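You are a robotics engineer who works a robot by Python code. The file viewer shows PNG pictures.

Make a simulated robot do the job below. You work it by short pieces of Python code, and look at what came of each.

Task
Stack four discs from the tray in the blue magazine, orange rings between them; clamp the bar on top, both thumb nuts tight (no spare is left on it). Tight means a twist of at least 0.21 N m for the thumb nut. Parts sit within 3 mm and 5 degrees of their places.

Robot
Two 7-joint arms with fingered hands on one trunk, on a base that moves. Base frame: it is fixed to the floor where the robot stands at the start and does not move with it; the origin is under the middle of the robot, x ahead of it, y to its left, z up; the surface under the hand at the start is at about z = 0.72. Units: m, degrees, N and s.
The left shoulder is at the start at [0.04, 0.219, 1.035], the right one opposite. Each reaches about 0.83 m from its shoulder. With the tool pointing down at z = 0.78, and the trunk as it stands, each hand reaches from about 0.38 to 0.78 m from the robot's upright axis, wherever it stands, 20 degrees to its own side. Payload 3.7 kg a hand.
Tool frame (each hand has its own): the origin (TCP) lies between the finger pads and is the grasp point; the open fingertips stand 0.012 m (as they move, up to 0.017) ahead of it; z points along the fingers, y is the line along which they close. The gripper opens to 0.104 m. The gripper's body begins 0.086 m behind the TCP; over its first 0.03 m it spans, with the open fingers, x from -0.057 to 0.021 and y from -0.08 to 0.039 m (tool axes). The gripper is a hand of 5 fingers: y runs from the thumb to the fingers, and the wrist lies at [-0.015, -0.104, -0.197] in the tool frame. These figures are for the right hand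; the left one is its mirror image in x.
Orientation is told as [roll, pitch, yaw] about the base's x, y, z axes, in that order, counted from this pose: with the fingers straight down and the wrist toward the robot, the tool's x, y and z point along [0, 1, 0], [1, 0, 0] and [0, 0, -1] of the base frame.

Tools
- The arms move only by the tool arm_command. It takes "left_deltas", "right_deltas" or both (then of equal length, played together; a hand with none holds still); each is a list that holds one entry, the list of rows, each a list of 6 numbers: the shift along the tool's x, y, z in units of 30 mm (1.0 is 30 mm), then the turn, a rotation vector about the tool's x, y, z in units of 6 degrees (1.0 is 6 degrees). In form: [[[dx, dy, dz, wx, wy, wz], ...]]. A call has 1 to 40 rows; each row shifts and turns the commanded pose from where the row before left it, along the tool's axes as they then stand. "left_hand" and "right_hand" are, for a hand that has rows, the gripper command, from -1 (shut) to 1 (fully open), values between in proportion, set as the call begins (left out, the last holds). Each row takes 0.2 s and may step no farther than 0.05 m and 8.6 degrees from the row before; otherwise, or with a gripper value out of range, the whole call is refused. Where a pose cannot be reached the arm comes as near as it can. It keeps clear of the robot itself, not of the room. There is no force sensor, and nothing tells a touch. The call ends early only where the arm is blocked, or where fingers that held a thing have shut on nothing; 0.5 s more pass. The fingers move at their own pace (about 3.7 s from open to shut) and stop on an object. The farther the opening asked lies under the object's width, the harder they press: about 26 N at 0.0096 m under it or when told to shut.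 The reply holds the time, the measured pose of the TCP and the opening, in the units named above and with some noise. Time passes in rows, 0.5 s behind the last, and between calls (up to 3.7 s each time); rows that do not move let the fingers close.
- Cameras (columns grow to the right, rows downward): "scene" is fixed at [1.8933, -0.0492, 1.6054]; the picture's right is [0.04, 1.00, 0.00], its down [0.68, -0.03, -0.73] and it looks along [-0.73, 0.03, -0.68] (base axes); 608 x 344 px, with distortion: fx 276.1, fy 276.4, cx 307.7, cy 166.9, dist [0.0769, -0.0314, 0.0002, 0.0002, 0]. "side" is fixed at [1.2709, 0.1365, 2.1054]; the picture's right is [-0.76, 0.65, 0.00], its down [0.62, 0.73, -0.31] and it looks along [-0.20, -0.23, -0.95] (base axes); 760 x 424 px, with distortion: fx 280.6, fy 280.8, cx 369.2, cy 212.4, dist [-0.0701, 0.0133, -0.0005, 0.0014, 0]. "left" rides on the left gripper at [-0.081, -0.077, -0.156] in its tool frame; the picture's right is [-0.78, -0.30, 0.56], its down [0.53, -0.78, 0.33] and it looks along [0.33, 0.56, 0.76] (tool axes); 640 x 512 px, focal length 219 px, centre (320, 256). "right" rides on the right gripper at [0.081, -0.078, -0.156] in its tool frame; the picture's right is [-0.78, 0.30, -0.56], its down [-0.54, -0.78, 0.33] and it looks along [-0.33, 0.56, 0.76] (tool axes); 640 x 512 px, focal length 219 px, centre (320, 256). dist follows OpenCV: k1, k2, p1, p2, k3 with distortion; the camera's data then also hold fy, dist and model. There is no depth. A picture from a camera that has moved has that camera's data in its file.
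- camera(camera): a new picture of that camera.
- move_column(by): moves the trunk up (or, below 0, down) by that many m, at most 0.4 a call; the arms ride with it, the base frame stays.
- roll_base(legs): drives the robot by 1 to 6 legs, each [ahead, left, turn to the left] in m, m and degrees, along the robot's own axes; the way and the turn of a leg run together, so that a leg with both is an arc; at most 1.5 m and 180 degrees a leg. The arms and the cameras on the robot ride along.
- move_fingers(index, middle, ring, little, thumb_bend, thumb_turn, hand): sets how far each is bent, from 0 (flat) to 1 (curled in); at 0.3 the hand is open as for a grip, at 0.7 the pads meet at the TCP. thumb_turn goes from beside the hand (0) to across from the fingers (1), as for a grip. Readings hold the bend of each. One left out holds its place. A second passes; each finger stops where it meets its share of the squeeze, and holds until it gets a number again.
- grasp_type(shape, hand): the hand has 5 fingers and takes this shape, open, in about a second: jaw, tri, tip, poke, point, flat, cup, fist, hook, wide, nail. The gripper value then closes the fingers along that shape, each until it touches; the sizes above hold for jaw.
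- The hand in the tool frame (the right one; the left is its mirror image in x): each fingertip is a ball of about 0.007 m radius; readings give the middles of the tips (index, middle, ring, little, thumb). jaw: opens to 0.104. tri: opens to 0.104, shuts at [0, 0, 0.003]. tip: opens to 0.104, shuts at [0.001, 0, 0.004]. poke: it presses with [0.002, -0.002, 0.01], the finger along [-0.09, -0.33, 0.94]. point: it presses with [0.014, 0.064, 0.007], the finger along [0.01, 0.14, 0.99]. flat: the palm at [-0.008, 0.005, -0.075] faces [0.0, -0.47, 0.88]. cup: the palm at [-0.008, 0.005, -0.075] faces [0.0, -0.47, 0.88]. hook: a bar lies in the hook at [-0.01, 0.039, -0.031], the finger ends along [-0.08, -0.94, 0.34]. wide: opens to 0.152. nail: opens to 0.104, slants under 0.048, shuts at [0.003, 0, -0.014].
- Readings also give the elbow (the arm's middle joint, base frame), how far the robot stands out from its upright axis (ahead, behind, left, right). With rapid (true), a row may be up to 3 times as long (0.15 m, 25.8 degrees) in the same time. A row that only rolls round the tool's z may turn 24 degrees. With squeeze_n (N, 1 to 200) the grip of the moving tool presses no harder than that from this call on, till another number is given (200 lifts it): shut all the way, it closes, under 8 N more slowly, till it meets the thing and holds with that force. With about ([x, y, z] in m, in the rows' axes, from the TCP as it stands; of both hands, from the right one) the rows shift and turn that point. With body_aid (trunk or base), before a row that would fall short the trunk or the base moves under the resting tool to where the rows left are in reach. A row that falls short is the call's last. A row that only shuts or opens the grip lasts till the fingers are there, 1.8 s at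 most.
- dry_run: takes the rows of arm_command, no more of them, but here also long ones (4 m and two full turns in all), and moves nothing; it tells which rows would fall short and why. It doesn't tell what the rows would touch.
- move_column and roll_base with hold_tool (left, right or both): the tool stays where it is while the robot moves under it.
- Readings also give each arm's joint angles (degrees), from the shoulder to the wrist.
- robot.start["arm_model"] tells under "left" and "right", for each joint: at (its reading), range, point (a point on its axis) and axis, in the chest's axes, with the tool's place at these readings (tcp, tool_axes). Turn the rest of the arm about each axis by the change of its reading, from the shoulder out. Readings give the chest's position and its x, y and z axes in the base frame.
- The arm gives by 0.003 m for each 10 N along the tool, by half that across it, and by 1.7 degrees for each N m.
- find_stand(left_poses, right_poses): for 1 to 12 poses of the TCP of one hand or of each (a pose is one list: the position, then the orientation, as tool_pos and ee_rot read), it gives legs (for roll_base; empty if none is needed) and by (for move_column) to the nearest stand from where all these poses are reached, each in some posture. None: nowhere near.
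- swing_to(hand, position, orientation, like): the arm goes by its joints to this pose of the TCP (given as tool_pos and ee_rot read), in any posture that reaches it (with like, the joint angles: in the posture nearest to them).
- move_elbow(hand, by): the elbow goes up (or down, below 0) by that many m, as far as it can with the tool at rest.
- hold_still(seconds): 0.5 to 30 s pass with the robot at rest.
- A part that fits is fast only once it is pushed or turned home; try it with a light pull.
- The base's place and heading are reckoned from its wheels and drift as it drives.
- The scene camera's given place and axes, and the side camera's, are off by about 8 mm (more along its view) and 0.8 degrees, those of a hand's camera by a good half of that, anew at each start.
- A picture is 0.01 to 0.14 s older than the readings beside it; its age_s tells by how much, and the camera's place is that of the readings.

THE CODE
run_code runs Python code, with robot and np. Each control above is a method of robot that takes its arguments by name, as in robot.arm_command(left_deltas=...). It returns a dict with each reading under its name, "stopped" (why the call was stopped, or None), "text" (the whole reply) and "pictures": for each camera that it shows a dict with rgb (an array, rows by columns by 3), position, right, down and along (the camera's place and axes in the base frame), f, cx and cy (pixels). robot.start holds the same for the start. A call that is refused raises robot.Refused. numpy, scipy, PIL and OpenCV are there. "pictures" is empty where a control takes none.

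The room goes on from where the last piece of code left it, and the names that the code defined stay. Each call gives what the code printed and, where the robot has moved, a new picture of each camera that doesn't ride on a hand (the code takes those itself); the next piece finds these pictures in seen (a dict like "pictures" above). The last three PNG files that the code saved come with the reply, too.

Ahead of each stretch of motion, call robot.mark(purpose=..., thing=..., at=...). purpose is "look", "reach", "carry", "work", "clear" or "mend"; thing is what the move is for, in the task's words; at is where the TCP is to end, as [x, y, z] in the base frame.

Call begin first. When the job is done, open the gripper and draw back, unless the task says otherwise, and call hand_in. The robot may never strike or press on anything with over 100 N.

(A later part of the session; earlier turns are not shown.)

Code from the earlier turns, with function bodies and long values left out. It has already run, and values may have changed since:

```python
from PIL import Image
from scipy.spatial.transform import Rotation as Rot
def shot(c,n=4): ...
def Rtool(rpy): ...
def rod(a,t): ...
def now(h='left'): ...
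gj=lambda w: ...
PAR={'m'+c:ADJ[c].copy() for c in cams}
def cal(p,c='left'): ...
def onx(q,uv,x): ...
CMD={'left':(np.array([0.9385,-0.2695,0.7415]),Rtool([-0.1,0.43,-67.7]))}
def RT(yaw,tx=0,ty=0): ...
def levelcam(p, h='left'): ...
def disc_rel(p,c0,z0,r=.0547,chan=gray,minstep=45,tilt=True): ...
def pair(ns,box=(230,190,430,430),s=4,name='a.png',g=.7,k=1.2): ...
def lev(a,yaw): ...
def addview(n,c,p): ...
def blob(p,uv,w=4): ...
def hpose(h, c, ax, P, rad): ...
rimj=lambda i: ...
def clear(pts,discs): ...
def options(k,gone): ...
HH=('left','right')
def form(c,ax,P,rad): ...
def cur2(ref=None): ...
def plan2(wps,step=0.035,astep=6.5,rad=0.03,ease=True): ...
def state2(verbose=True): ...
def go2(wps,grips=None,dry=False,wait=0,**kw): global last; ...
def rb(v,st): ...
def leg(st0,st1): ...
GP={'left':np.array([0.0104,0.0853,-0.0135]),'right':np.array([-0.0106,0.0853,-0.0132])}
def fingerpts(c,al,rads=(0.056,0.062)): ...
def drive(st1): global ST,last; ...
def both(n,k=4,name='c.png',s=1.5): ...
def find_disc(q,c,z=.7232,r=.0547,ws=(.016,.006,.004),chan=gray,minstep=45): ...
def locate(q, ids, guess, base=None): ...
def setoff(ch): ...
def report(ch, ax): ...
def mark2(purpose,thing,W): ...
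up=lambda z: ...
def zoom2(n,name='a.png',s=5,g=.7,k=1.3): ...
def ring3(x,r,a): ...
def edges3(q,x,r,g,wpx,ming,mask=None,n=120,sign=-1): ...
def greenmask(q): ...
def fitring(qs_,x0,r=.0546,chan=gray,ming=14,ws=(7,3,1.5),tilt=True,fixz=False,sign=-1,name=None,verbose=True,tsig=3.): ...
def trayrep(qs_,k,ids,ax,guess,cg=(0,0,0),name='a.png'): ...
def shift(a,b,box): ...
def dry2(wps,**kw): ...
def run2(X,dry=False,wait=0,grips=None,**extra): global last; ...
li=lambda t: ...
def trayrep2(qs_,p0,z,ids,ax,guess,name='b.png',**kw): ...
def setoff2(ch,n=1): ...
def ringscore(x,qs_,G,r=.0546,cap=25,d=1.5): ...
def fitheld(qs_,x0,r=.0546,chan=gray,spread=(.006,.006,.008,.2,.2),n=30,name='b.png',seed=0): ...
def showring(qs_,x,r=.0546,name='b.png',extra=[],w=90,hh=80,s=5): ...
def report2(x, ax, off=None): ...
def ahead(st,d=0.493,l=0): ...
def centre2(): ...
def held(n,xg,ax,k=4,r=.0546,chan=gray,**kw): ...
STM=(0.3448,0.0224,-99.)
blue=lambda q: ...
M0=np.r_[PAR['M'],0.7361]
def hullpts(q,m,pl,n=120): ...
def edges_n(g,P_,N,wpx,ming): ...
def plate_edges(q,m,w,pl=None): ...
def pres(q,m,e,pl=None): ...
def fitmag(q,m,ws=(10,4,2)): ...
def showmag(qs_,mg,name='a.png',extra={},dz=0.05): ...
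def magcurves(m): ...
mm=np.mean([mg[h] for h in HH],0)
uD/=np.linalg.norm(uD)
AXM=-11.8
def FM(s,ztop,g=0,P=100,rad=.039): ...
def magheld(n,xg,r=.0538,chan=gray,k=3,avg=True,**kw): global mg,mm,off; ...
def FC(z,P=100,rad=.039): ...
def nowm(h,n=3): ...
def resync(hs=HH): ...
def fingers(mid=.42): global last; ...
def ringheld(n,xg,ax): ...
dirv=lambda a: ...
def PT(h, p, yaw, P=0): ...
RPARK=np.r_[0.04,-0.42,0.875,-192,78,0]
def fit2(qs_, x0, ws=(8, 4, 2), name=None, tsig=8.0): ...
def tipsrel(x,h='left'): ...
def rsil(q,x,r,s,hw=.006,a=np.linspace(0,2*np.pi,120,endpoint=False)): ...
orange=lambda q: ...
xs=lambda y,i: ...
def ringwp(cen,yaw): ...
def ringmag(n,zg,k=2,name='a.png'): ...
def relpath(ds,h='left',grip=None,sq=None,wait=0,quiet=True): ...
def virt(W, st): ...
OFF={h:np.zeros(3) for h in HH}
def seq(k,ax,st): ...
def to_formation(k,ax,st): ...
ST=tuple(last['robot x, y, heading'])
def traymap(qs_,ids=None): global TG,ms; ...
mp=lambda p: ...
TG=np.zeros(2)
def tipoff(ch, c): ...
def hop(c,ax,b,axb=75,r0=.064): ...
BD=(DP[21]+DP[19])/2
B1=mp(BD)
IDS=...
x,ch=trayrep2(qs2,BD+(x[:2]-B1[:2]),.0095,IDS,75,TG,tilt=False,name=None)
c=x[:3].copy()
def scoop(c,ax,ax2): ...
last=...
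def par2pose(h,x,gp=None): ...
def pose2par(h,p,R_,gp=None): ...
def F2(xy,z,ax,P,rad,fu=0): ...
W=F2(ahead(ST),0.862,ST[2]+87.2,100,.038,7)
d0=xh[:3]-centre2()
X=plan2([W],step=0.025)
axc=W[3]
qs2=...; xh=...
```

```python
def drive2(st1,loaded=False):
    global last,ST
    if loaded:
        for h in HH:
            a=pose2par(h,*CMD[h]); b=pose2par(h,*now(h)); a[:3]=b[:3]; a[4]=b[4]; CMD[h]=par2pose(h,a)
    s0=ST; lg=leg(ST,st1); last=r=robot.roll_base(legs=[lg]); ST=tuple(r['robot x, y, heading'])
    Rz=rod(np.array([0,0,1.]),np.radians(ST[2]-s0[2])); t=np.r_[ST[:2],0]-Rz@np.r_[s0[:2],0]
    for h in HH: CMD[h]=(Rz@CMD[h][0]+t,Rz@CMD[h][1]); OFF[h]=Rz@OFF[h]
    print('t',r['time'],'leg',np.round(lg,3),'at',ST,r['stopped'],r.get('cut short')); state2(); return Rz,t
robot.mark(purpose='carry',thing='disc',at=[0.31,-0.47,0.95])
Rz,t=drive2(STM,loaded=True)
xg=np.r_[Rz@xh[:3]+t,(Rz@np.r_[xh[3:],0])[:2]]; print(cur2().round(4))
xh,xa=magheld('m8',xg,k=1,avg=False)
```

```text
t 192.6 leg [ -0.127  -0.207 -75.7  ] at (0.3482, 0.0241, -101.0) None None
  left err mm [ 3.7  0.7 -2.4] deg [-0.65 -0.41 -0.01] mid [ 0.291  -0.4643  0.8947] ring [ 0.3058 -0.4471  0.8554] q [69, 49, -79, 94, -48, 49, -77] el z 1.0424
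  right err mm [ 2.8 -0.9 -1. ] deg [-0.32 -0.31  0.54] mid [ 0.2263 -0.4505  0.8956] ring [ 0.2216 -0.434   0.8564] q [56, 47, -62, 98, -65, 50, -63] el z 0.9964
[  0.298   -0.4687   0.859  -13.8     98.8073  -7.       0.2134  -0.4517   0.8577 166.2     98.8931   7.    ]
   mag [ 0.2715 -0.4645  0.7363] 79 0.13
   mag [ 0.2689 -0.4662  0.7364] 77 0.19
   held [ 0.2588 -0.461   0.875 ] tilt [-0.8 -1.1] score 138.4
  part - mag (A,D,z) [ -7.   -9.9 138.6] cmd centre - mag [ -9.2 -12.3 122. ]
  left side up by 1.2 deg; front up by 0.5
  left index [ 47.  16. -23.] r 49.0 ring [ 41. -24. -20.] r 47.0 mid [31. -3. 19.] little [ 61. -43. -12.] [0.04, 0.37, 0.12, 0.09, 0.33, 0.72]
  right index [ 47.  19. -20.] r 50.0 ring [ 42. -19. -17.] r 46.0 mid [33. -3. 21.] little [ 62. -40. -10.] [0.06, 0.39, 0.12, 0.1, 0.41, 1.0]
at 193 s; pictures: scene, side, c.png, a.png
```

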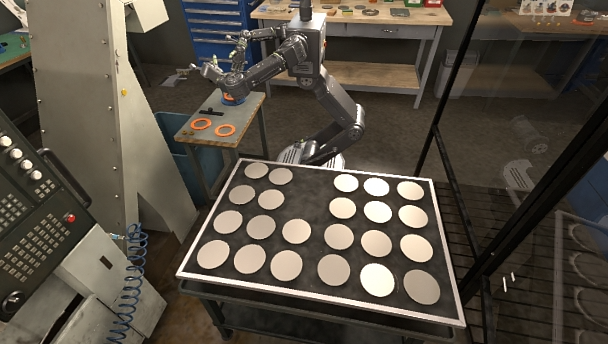

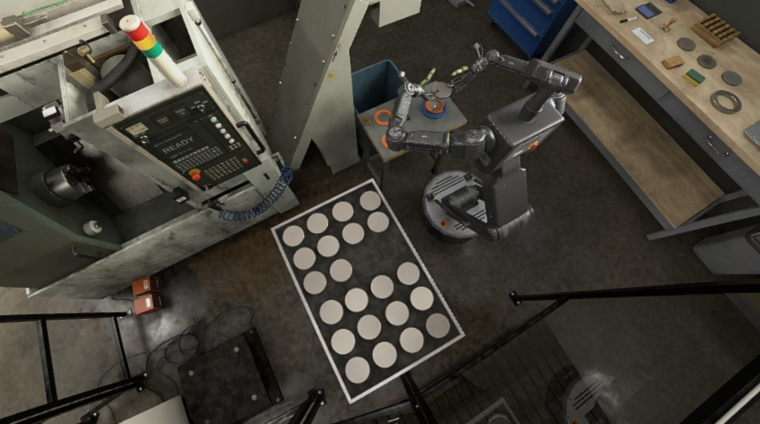

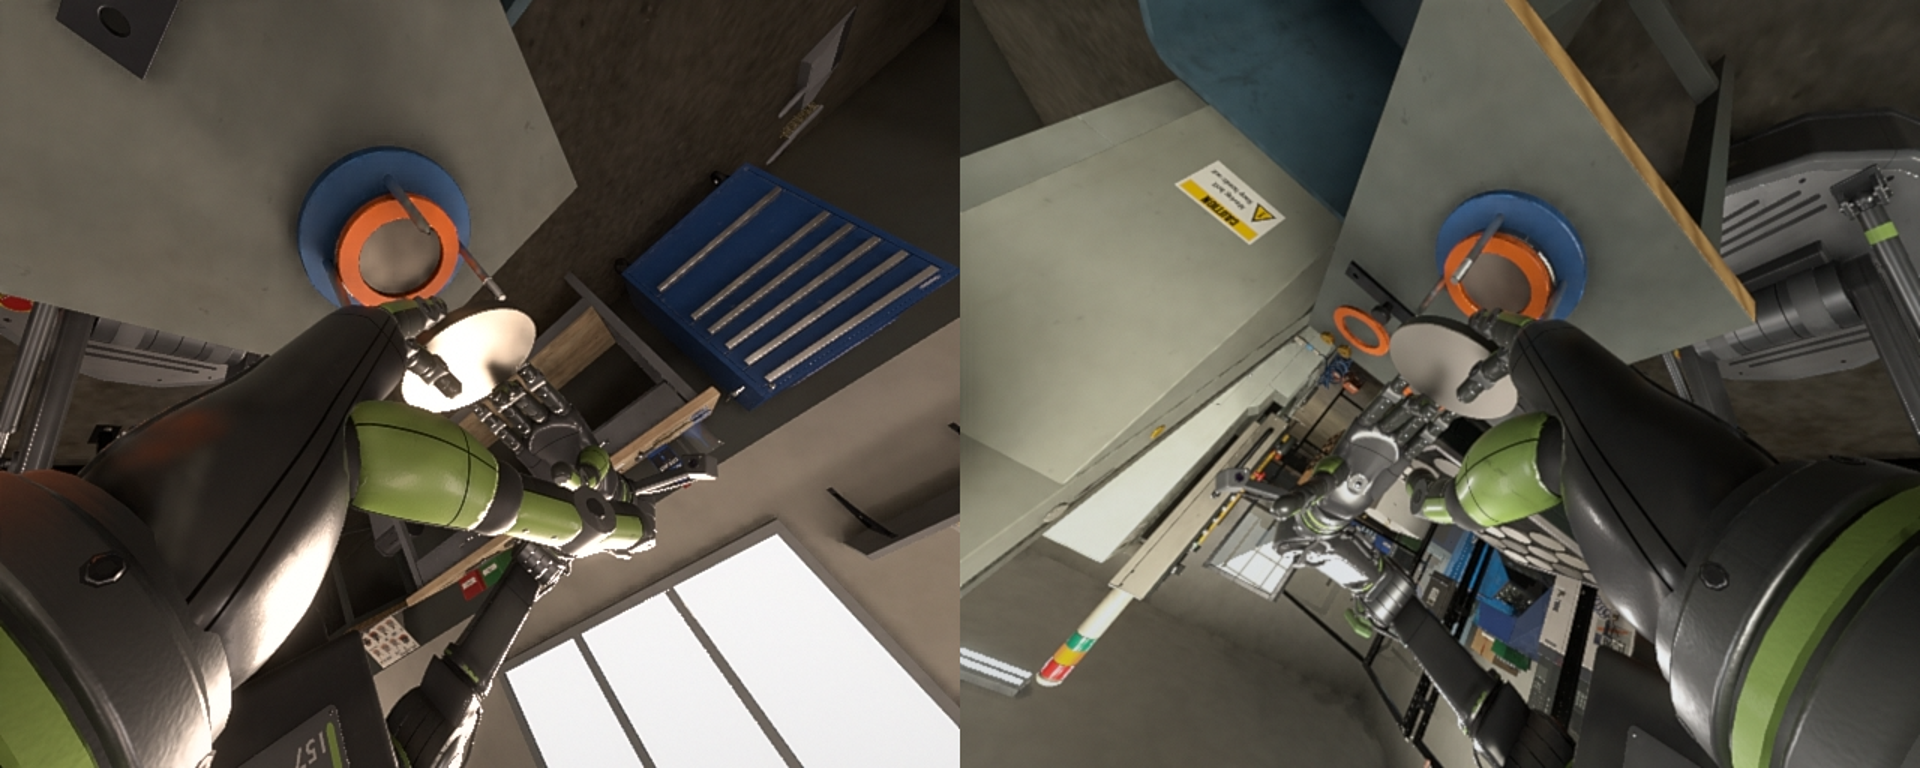

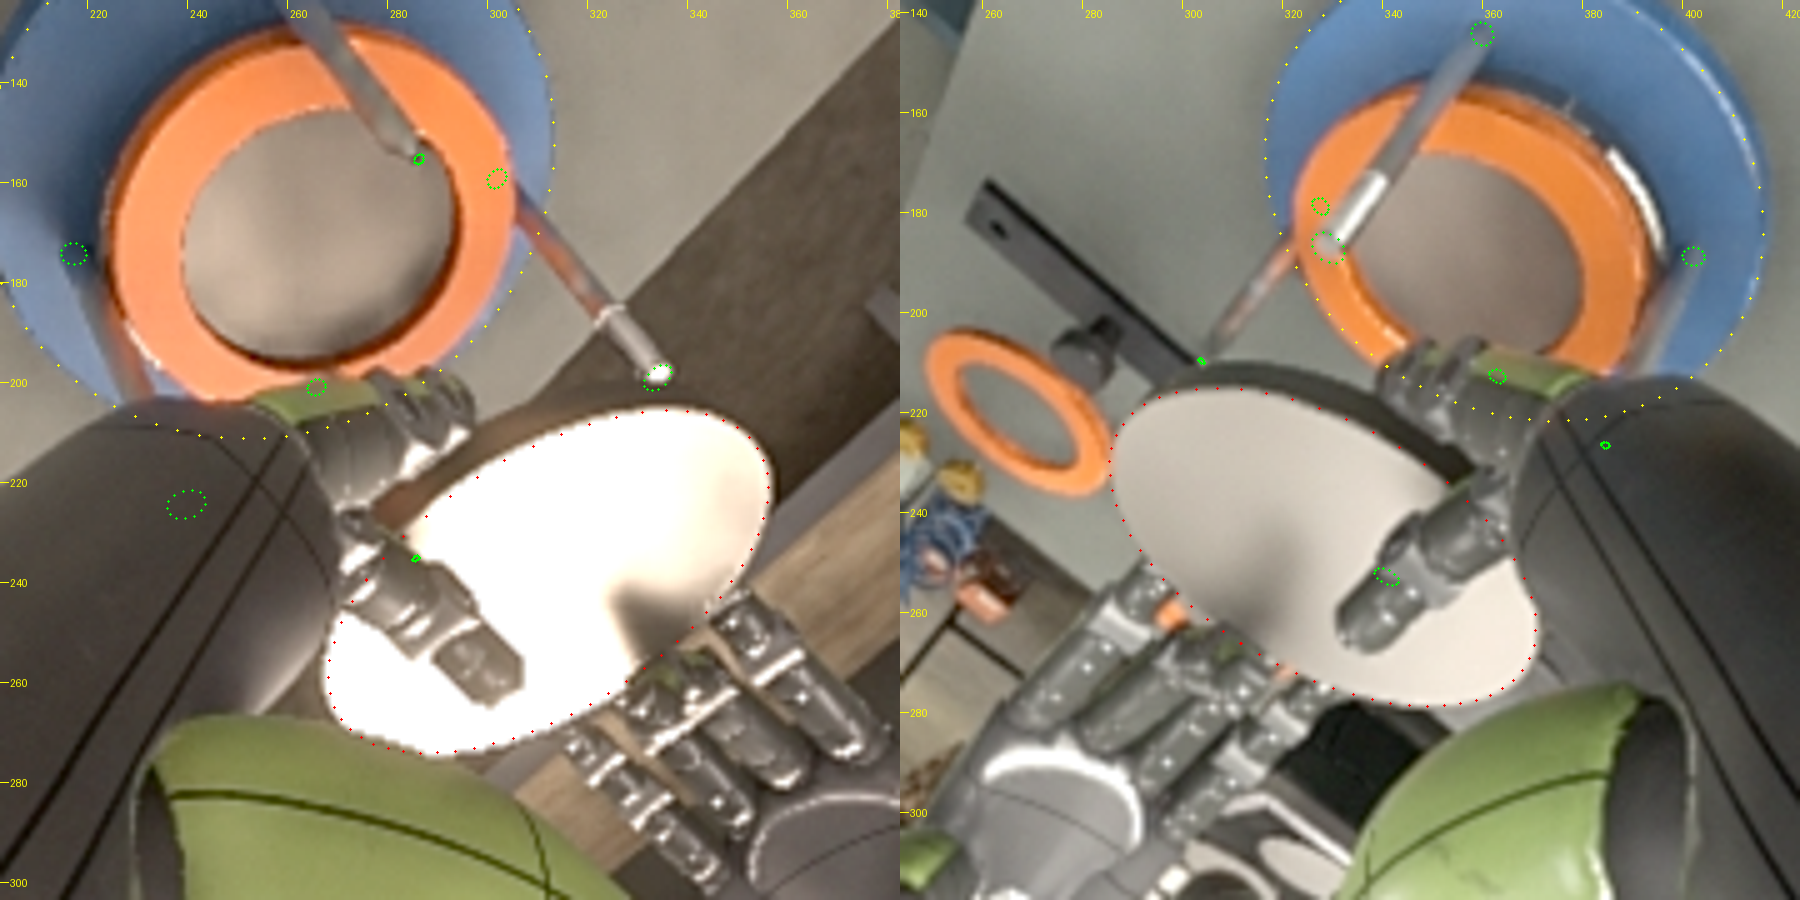

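```python
def grab():
    # take over the present formation
    global FP,FU,FR,OF0,AX0
    cu=cur2(); cc=centre2(); AX0=cu[3]; u=dirv(AX0); FR=(cu[:3]-cc)@u; FP=(cu[4]+cu[10])/2; FU=(cu[11]-cu[5])/2
    OFF['left']=cu[:3]-cc-FR*u; OFF['right']=-OFF['left']; print('  formation',round(FR,4),round(FP,1),round(FU,1),(OFF['left']*1e3).round(1))
grab(); dd=xh[:3]-centre2(); print(dd); OFF['left'][2]-=.0006; OFF['right'][2]+=.0006
def FM(s,ztop,g=0,P=None,rad=None,fu=None): p=mm+s*uD+up(ztop)-dd; return F2(p,p[2],AXM-g,P or FP,rad or FR,FU if fu is None else fu)
X=list(plan2([FM(.012,.118,5)],step=.016,ease=False))+[FM(.012,.107,5),FM(.012,.099,5),FM(.012,.0935,5),FM(.008,.093,3),FM(.003,.093,1),FM(0,.0925,0)]
if run2(X,dry=True):
    mark2('carry','disc',X[-1]); run2(X)
    xh,xa=magheld('m9',mm+up(.0925),k=1,avg=False)
```

```text
formation 0.0431 98.9 7.0 [0.4 1.8 0.7]
[ 0.0031 -0.0008  0.0166]
8 max step 16.0 2.0 every row is in reach
t 195.0 rows 8 stop None {}
  left err mm [ 5.5 -0.7 -2.3] deg [-0.62 -0.6   0.08] mid [ 0.3036 -0.4682  0.8495] ring [ 0.317  -0.4511  0.8119] q [63, 50, -78, 92, -49, 46, -82] el z 1.0224
  right err mm [ 2.7 -0.8 -2. ] deg [-0.53 -0.17  0.52] mid [ 0.237  -0.4559  0.8491] ring [ 0.2316 -0.4384  0.809 ] q [52, 43, -62, 92, -65, 50, -70] el z 0.9765
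   mag [ 0.2706 -0.4652  0.7353] 65 0.07
   mag [ 0.2688 -0.466   0.7357] 67 0.18
   held [ 0.2698 -0.4647  0.8303] tilt [-2.7  0.5] score 131.2
  part - mag (A,D,z) [ 0.6 -0.7 94.7] cmd centre - mag [-1.6 -2.4 76.8]
  left side up by 0.1 deg; front up by 2.7
  left index [ 47.  14. -21.] r 49.0 ring [ 42. -24. -16.] r 48.0 mid [32. -3. 20.] little [ 64. -44. -10.] [0.07, 0.38, 0.14, 0.09, 0.33, 0.72]
  right index [ 44.  18. -21.] r 48.0 ring [ 42. -20. -21.] r 46.0 mid [33. -2. 19.] little [ 62. -40. -11.] [0.08, 0.39, 0.12, 0.1, 0.42, 1.0]
at 196 s; pictures: scene, side, c.png, a.png
```

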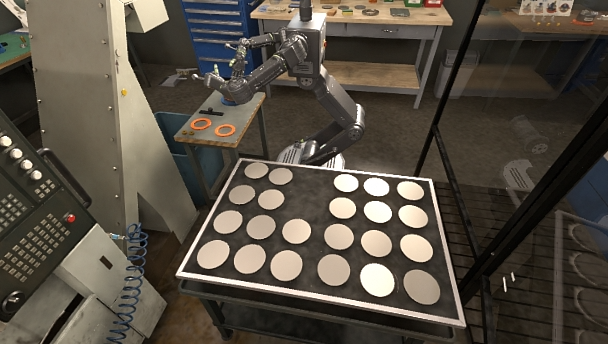

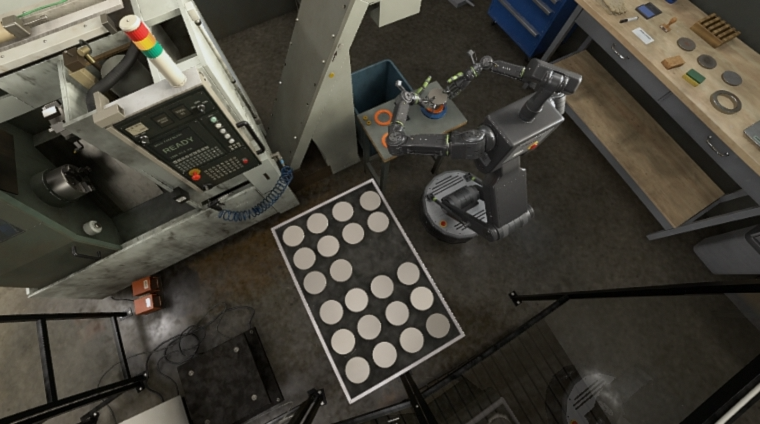

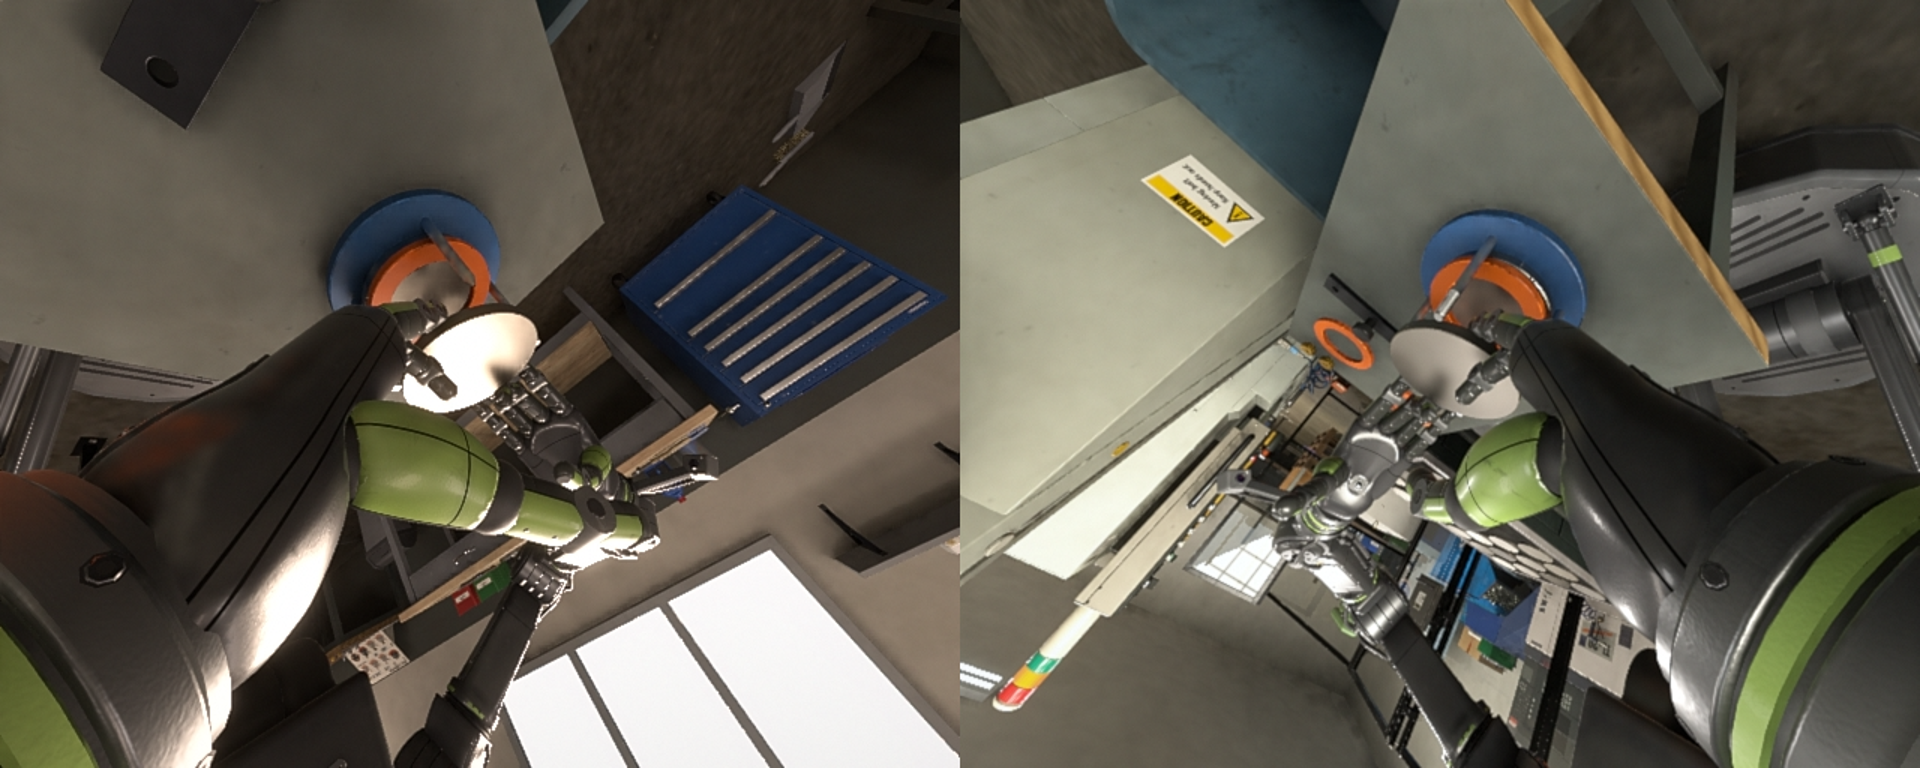

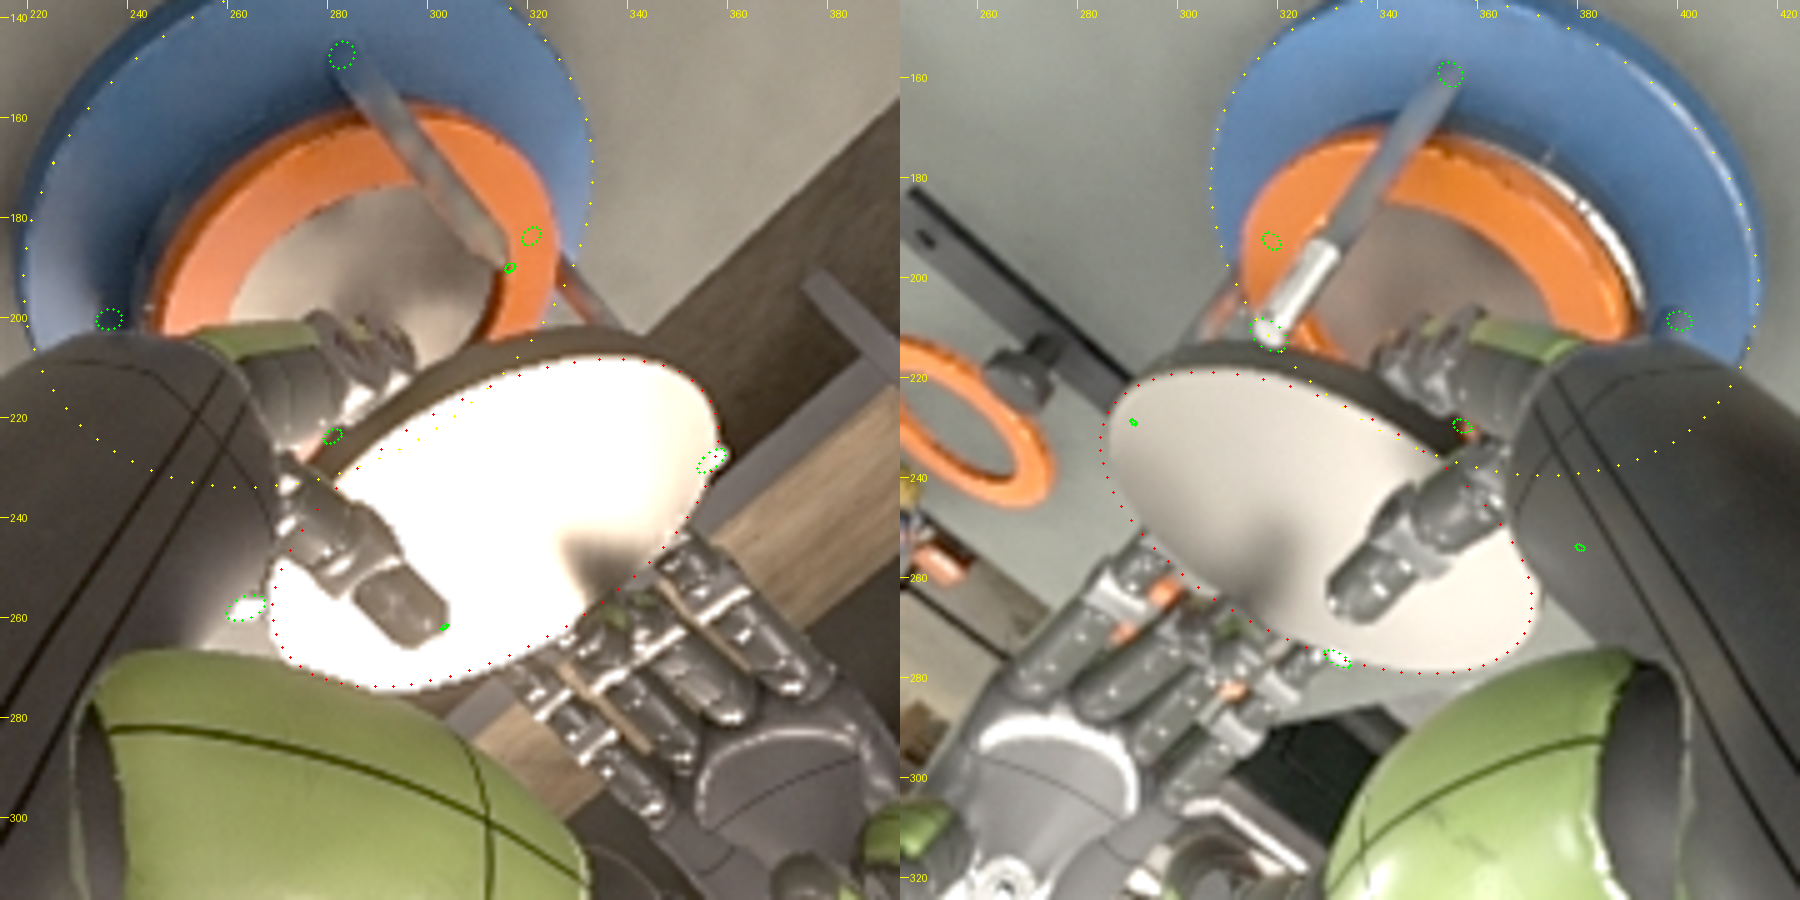

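```python
cc=centre2()-0.6*(xh[:3]-mm)*[1,1,0]; zoff=xh[2]-centre2()[2]; FU=5.5
def FC(z,P=None,rad=None,fu=None): return F2(cc,mm[2]+z,AXM,P or FP,rad or FR,FU if fu is None else fu)
X=[FC(z-zoff) for z in(.091,.086,.081,.075,.068)]
run2(X); xh,xa=magheld('m10',mm+up(.068),k=1,avg=False)
ok=abs(xh[2]-mm[2]-.068)<.005 and np.degrees(np.hypot(*xh[3:]))<9 and np.linalg.norm((xh[:3]-mm)[:2])<.003; print(ok)
if ok:
    X=[FC(z) for z in(.043,.035,.030,.0285)]
    if run2(X,dry=True):
        run2(X); xh,xa=magheld('m11',mm+up(.046),k=1,avg=False)
```

```text
t 197.0 rows 5 stop None {}
  left err mm [ 6.2 -0.6 -0.8] deg [-0.56 -0.61  0.4 ] mid [ 0.3081 -0.4686  0.8259] ring [ 0.3175 -0.4521  0.7871] q [60, 48, -78, 88, -48, 47, -85] el z 1.008
  right err mm [ 3.1  0.4 -1.6] deg [-0.43  0.02  0.27] mid [ 0.238  -0.4563  0.8236] ring [ 0.2331 -0.4374  0.7837] q [50, 42, -62, 89, -65, 51, -73] el z 0.9674
   mag [ 0.2716 -0.4652  0.7363] 60 0.13
   mag [ 0.2691 -0.4654  0.737 ] 62 0.13
   held [ 0.2687 -0.4655  0.8031] tilt [-1.7  0.4] score 132.8
  part - mag (A,D,z) [-1.5 -0.8 66.5] cmd centre - mag [-2.7 -2.1 48.9]
  left side up by -0.0 deg; front up by 1.8
  left index [ 48.  14. -18.] r 50.0 ring [ 44. -23. -15.] r 50.0 mid [38. -4. 23.] little [ 65. -43.  -9.] [0.07, 0.41, 0.13, 0.09, 0.33, 0.72]
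  right index [ 43.  17. -21.] r 47.0 ring [ 39. -21. -19.] r 45.0 mid [31. -2. 20.] little [ 60. -40. -10.] [0.09, 0.4, 0.12, 0.1, 0.42, 1.0]
True
4 max step 8.0 0.0 every row is in reach
t 198.4 rows 4 stop None {}
  left err mm [ 4.5 -1.3 -2.4] deg [-0.3  -0.57  0.46] mid [ 0.3049 -0.4695  0.8023] ring [ 0.3156 -0.4528  0.7628] q [58, 46, -78, 85, -48, 47, -88] el z 0.9944
  right err mm [ 1.9 -1.5 -2. ] deg [-0.3  -0.17  0.32] mid [ 0.2368 -0.4581  0.8027] ring [ 0.2323 -0.4381  0.7629] q [48, 40, -62, 86, -64, 51, -77] el z 0.9557
   mag [ 0.271  -0.4656  0.7356] 53 0.12
   mag [ 0.2676 -0.4663  0.7366] 55 0.13
   held [ 0.2683 -0.4666  0.7816] tilt [-1.2  0.5] score 129.4
  part - mag (A,D,z) [-1.2 -0.  45.5] cmd centre - mag [-1.5 -2.  29. ]
  left side up by -0.2 deg; front up by 1.3
  left index [ 46.  13. -19.] r 48.0 ring [ 42. -23. -18.] r 48.0 mid [35. -3. 21.] little [ 63. -42.  -9.] [0.09, 0.39, 0.13, 0.09, 0.33, 0.72]
  right index [ 43.  15. -19.] r 46.0 ring [ 39. -22. -19.] r 45.0 mid [31. -2. 21.] little [ 60. -40. -10.] [0.1, 0.4, 0.12, 0.1, 0.42, 1.0]
at 198 s; pictures: scene, side, c.png, a.png
```

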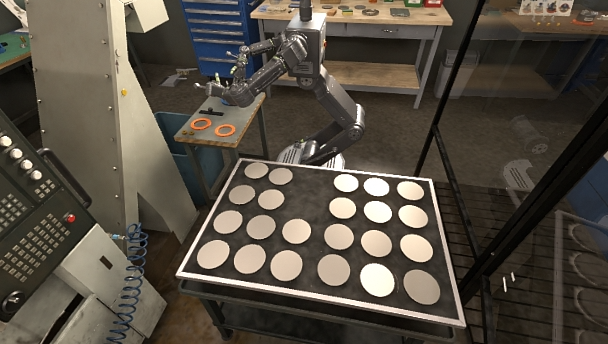

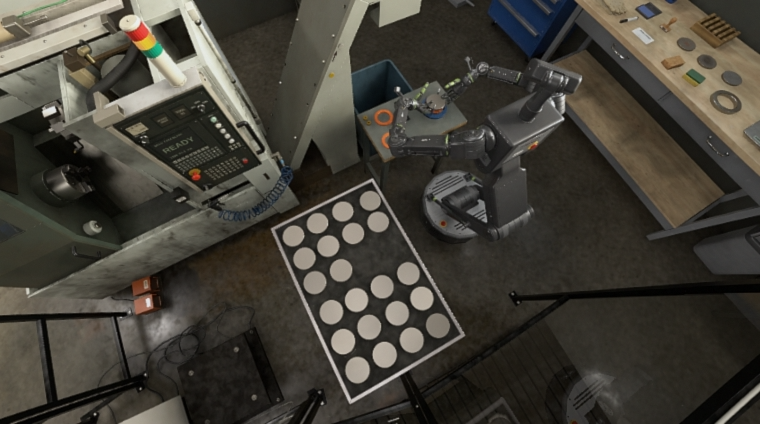

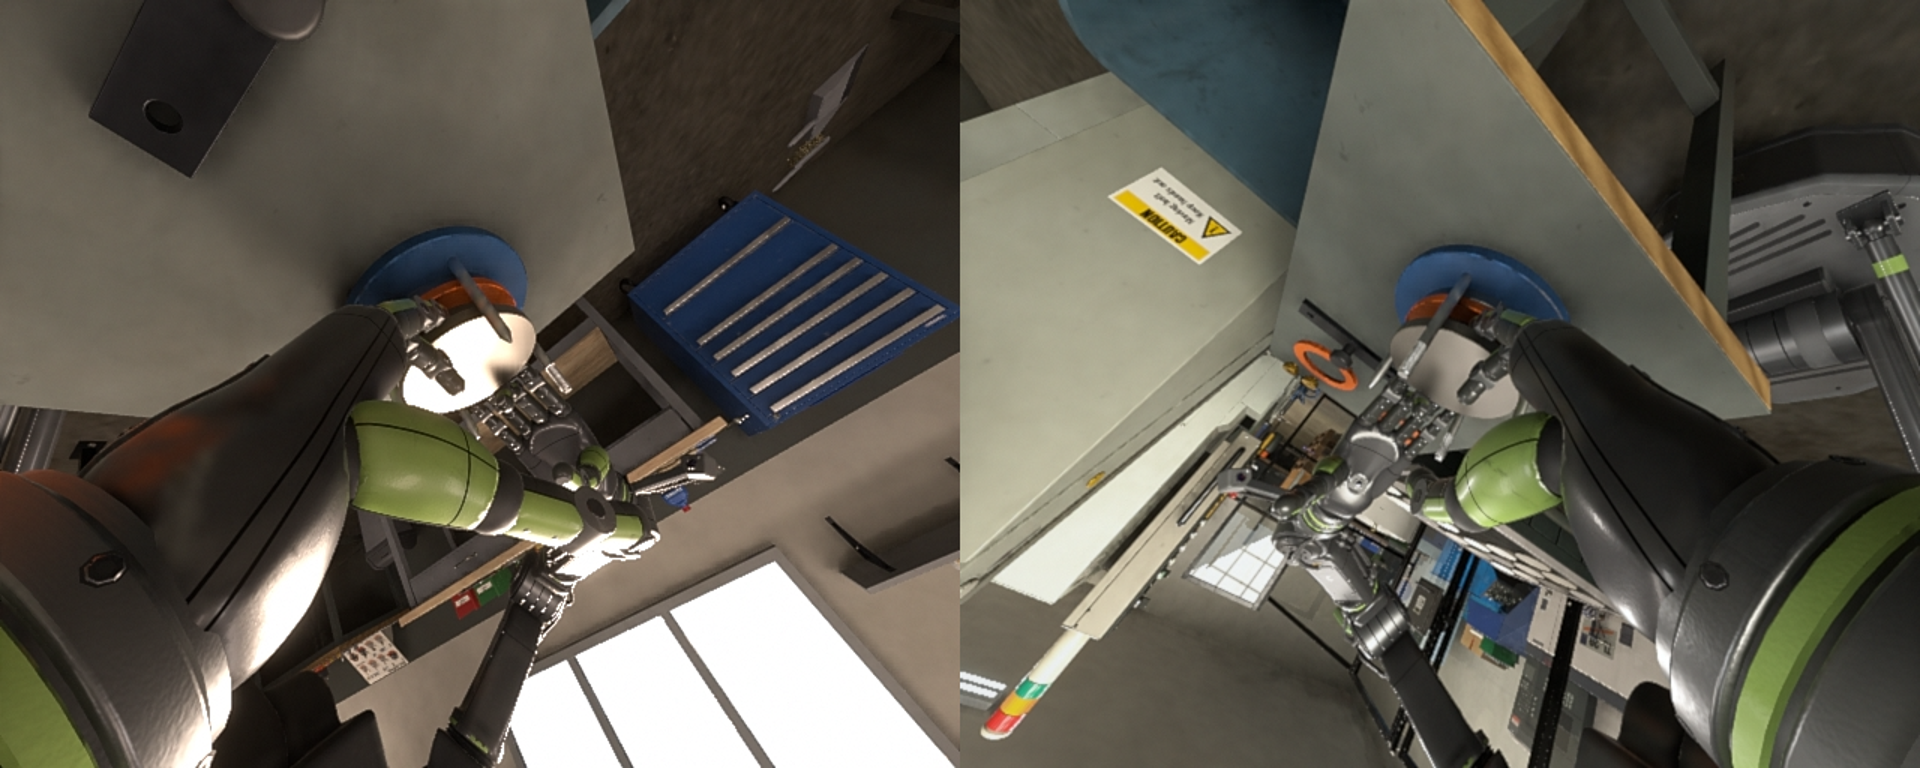

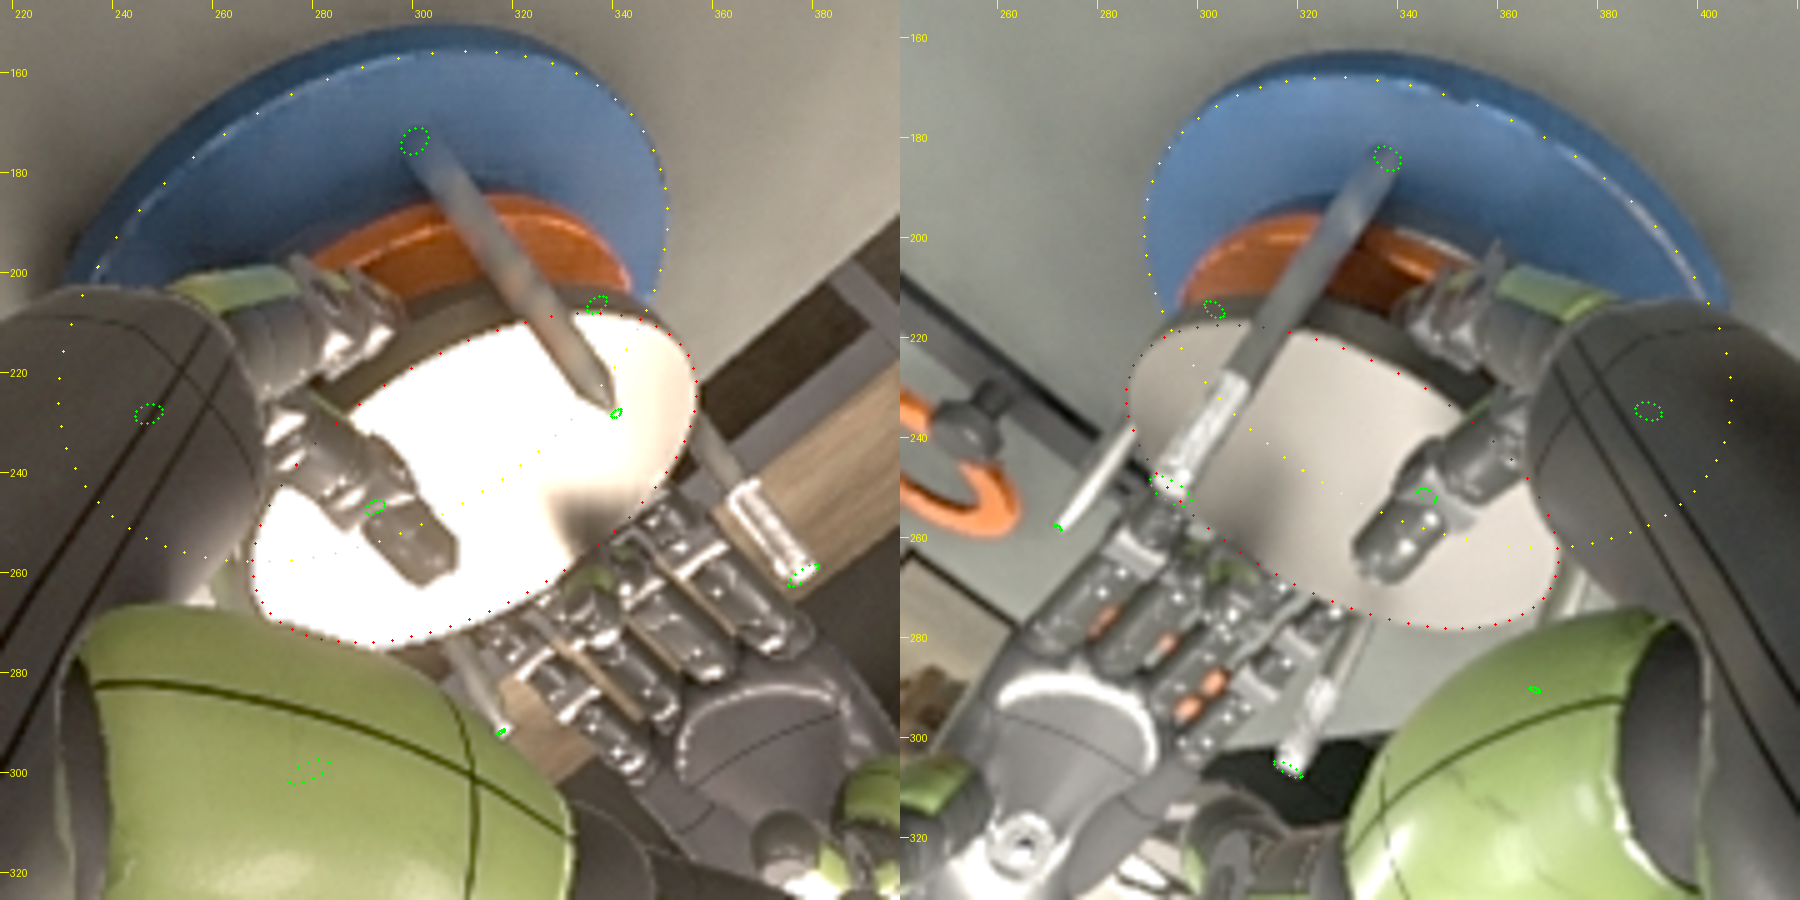

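```python
cc=cc-0.0012*dirv(AXM)
def release(zr):
    return [FC(zr+.0085,96,FR+.004),FC(zr+.0075,92,FR+.008),FC(zr+.006,88,FR+.012),FC(zr+.004,84,FR+.016),FC(zr+.002,80,FR+.020),FC(zr+.001,77,FR+.026),FC(zr+.003,75,FR+.032)]
X=release(.0194); X+=[FC(z,75,FR+.032,FU*(1-t)) for z,t in((.04,.1),(.07,.4),(.10,.8),(.122,1))]
if run2(X,dry=True):
    mark2('clear','disc',X[-1]); run2(X); xh,xa=magheld('m12',np.r_[mm+up(.029),0,0],k=2,avg=False,spread=(.002,.002,.004,.06,.06))
```

```text
11 max step 30.0 4.0 every row is in reach
t 201.1 rows 11 stop None {}
  left err mm [0.9 0.7 1.2] deg [ 0.1  -0.36 -0.1 ] mid [ 0.3152 -0.4716  0.8912] ring [ 0.3345 -0.4551  0.8647] q [89, 44, -93, 94, -63, 59, -50] el z 1.1113
  right err mm [ 5.7 -2.3  1. ] deg [ 0.24 -0.44  0.33] mid [ 0.2231 -0.4577  0.889 ] ring [ 0.2092 -0.4369  0.8639] q [74, 39, -72, 93, -77, 68, -41] el z 1.0539
   mag [ 0.2696 -0.4661  0.7375] 64 0.1
   mag [ 0.2682 -0.4662  0.7398] 70 0.16
   held [ 0.2679 -0.4667  0.7666] tilt [-1.   0.1] score 121.9
  part - mag (A,D,z) [-1.1 -0.1 28. ] cmd centre - mag [ -1.9  -2.8 119.4]
  left side up by 0.1 deg; front up by 1.0
  left index [67. 13. 98.] r 68.0 ring [ 62. -23. 100.] r 66.0 mid [ 47.  -2. 126.] little [ 85. -42. 113.] [0.17, 0.38, 0.17, 0.09, 0.14, 0.7]
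  right index [62. 18. 99.] r 65.0 ring [ 63. -16.  97.] r 65.0 mid [ 45.   2. 121.] little [ 83. -36. 110.] [0.19, 0.38, 0.17, 0.1, 0.59, 1.0]
at 201 s; pictures: scene, side, c.png, a.png
```

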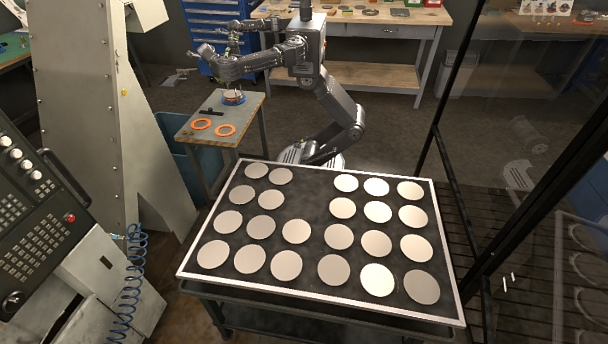

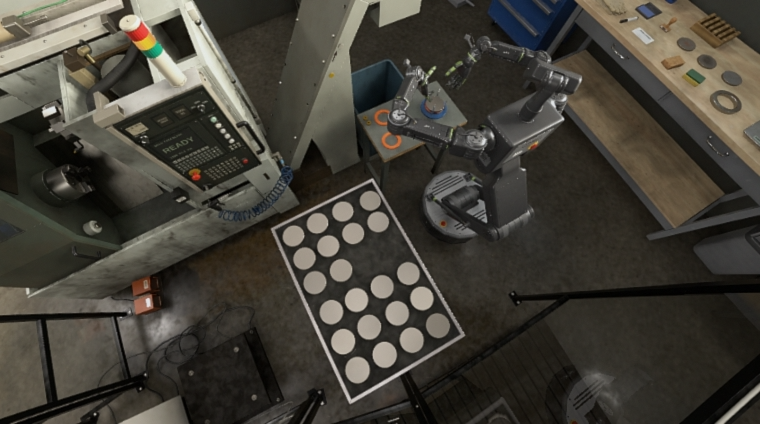

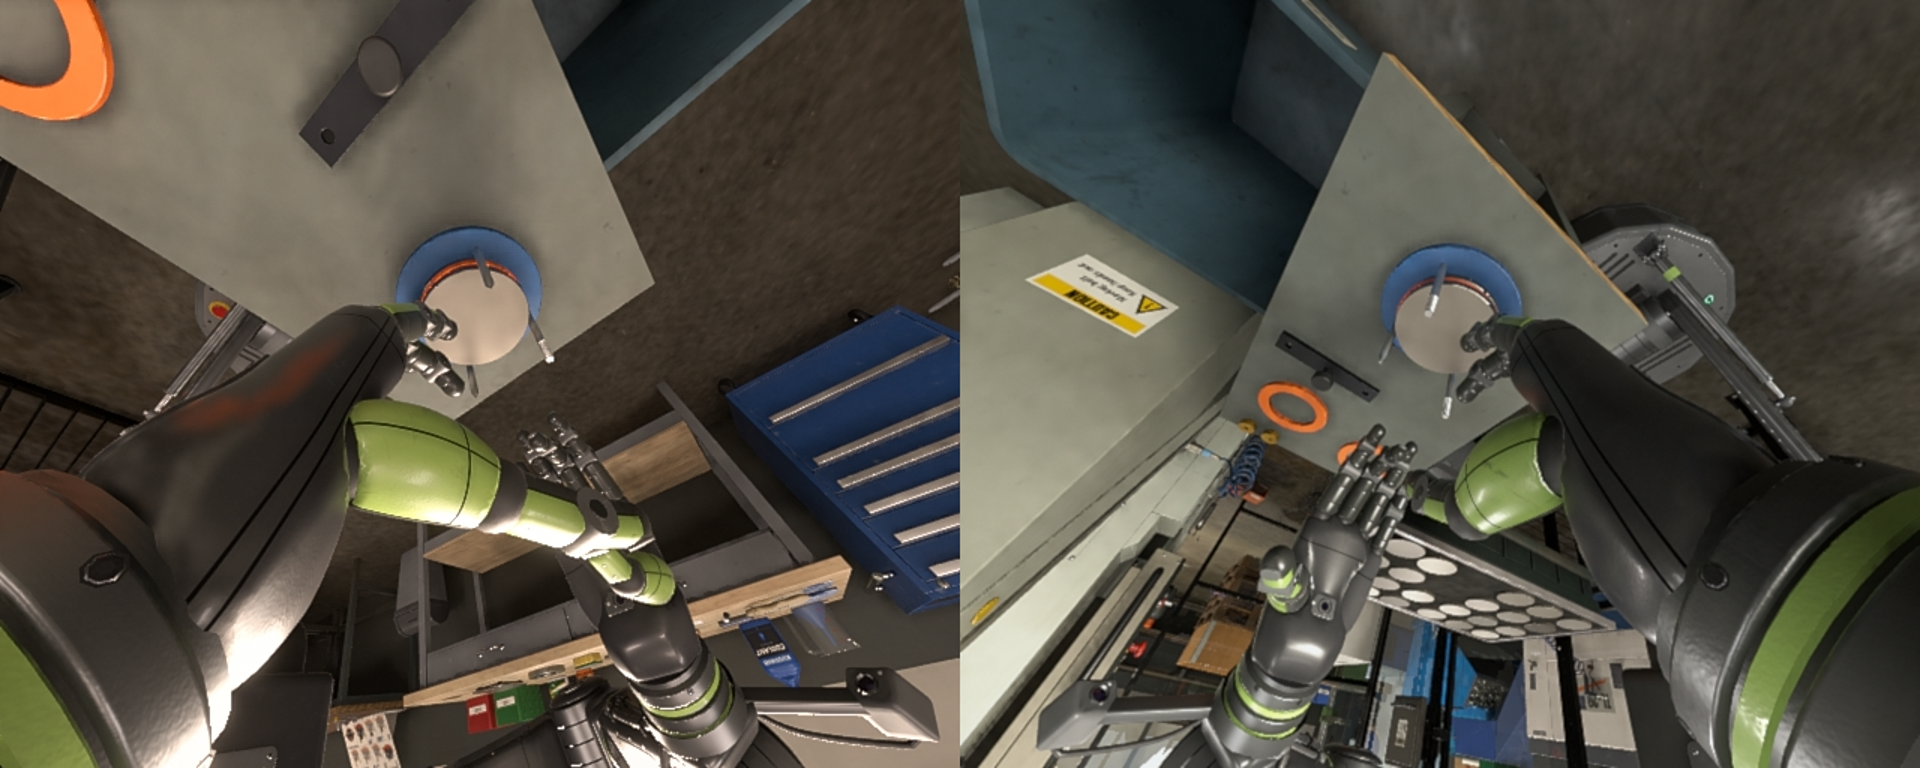

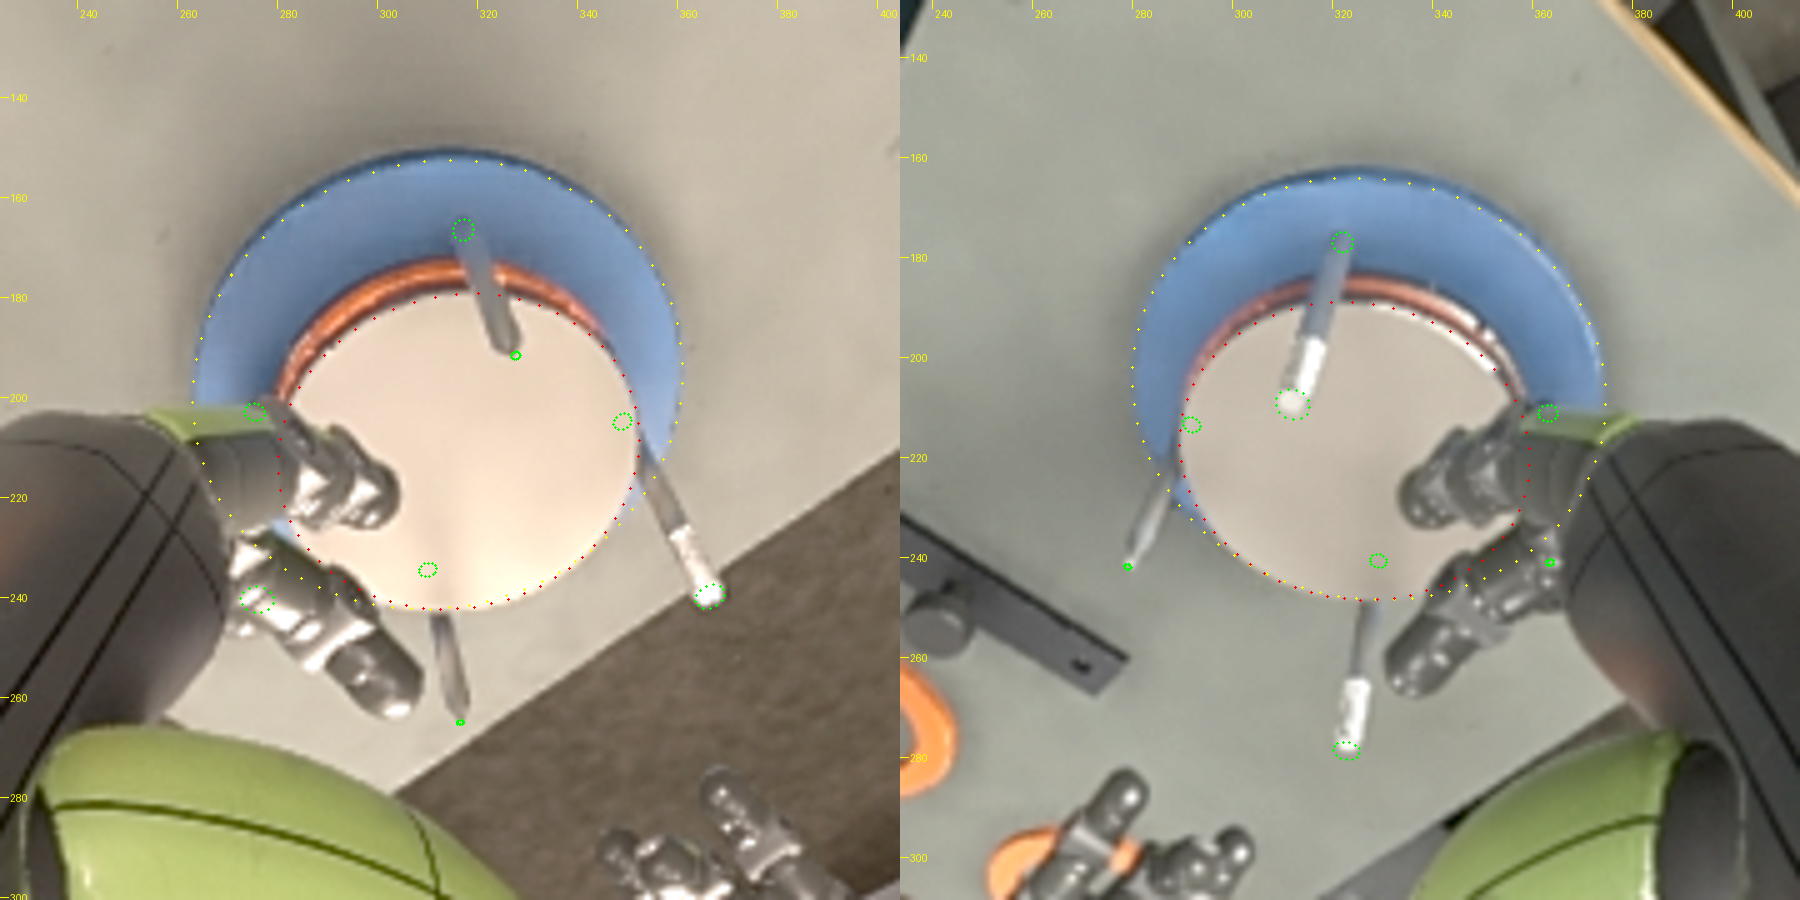

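```python
mm[2]=0.7362; sh=mm-M0; RP={k:np.r_[PAR['R%d'%k],.729]+sh+[0.001,0.001,0] for k in range(3)}
def to_ring(c,yaw):
    Wl=PT('left',c+0.0458*dirv(yaw)+0.002*dirv(yaw+90)+up(.008),yaw); cu=cur2(np.r_[0,0,0,-10,0,0,RPARK])
    w=cu[:6]+(Wl-cu[:6])*np.r_[.97,.97,.45,.9,.93,1]
    return plan2([np.r_[w,RPARK],np.r_[Wl,RPARK]],astep=7.8,step=.036,rad=.04)
yaw=-90; c=RP[2]; X=to_ring(c,yaw)
if run2(X,dry=True):
    mark2('reach','orange ring',X[-1]); last=robot.grasp_type(shape='nail',hand='left')
    run2(X,grips={'left':gj(0.028)}); print(last['left_fingertips'],last['left_gripper_width'])
    q=cal(shot('left',3)); xr=fit2([q],c,name='a.png'); tipsrel(xr); Image.fromarray(q['rgb']).resize((1280,1024)).save('b.png')
```

```text
16 max step 39.6 7.4 every row is in reach
t 205.7 rows 16 stop None {}
  left err mm [ 4.3  2.5 -3.4] deg [ 0.   -0.02 -0.5 ] mid [ 0.559  -0.6418  0.781 ] ring [ 0.5744 -0.6403  0.7884] q [83, 44, -116, 72, -126, 36, -111] el z 1.082
  right err mm [ 3.3 -0.6  1.1] deg [ 0.3  -0.53  0.04] mid [ 0.0672 -0.4247  0.9074] ring [ 0.0547 -0.4043  0.8813] q [71, 57, -66, 88, -64, 78, -63] el z 1.0646
[[-0.0026, 0.0206, -0.0136], [0.0087, -0.0046, -0.0473], [0.0241, -0.006, -0.0547], [0.0358, -0.008, -0.0621], [-0.0023, -0.0215, -0.016]] 0.0278
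   ring [ 0.5453 -0.6016  0.7287] tilt [0.1 0. ] n 180 med 0.17
   index r,z 65.5 18.7 thumb r,z 23.5 21.0 centre in tool [ -4.6 -45.    4.9] normal in tool [-0.   0.1]
at 206 s; pictures: scene, side, a.png, b.png
```

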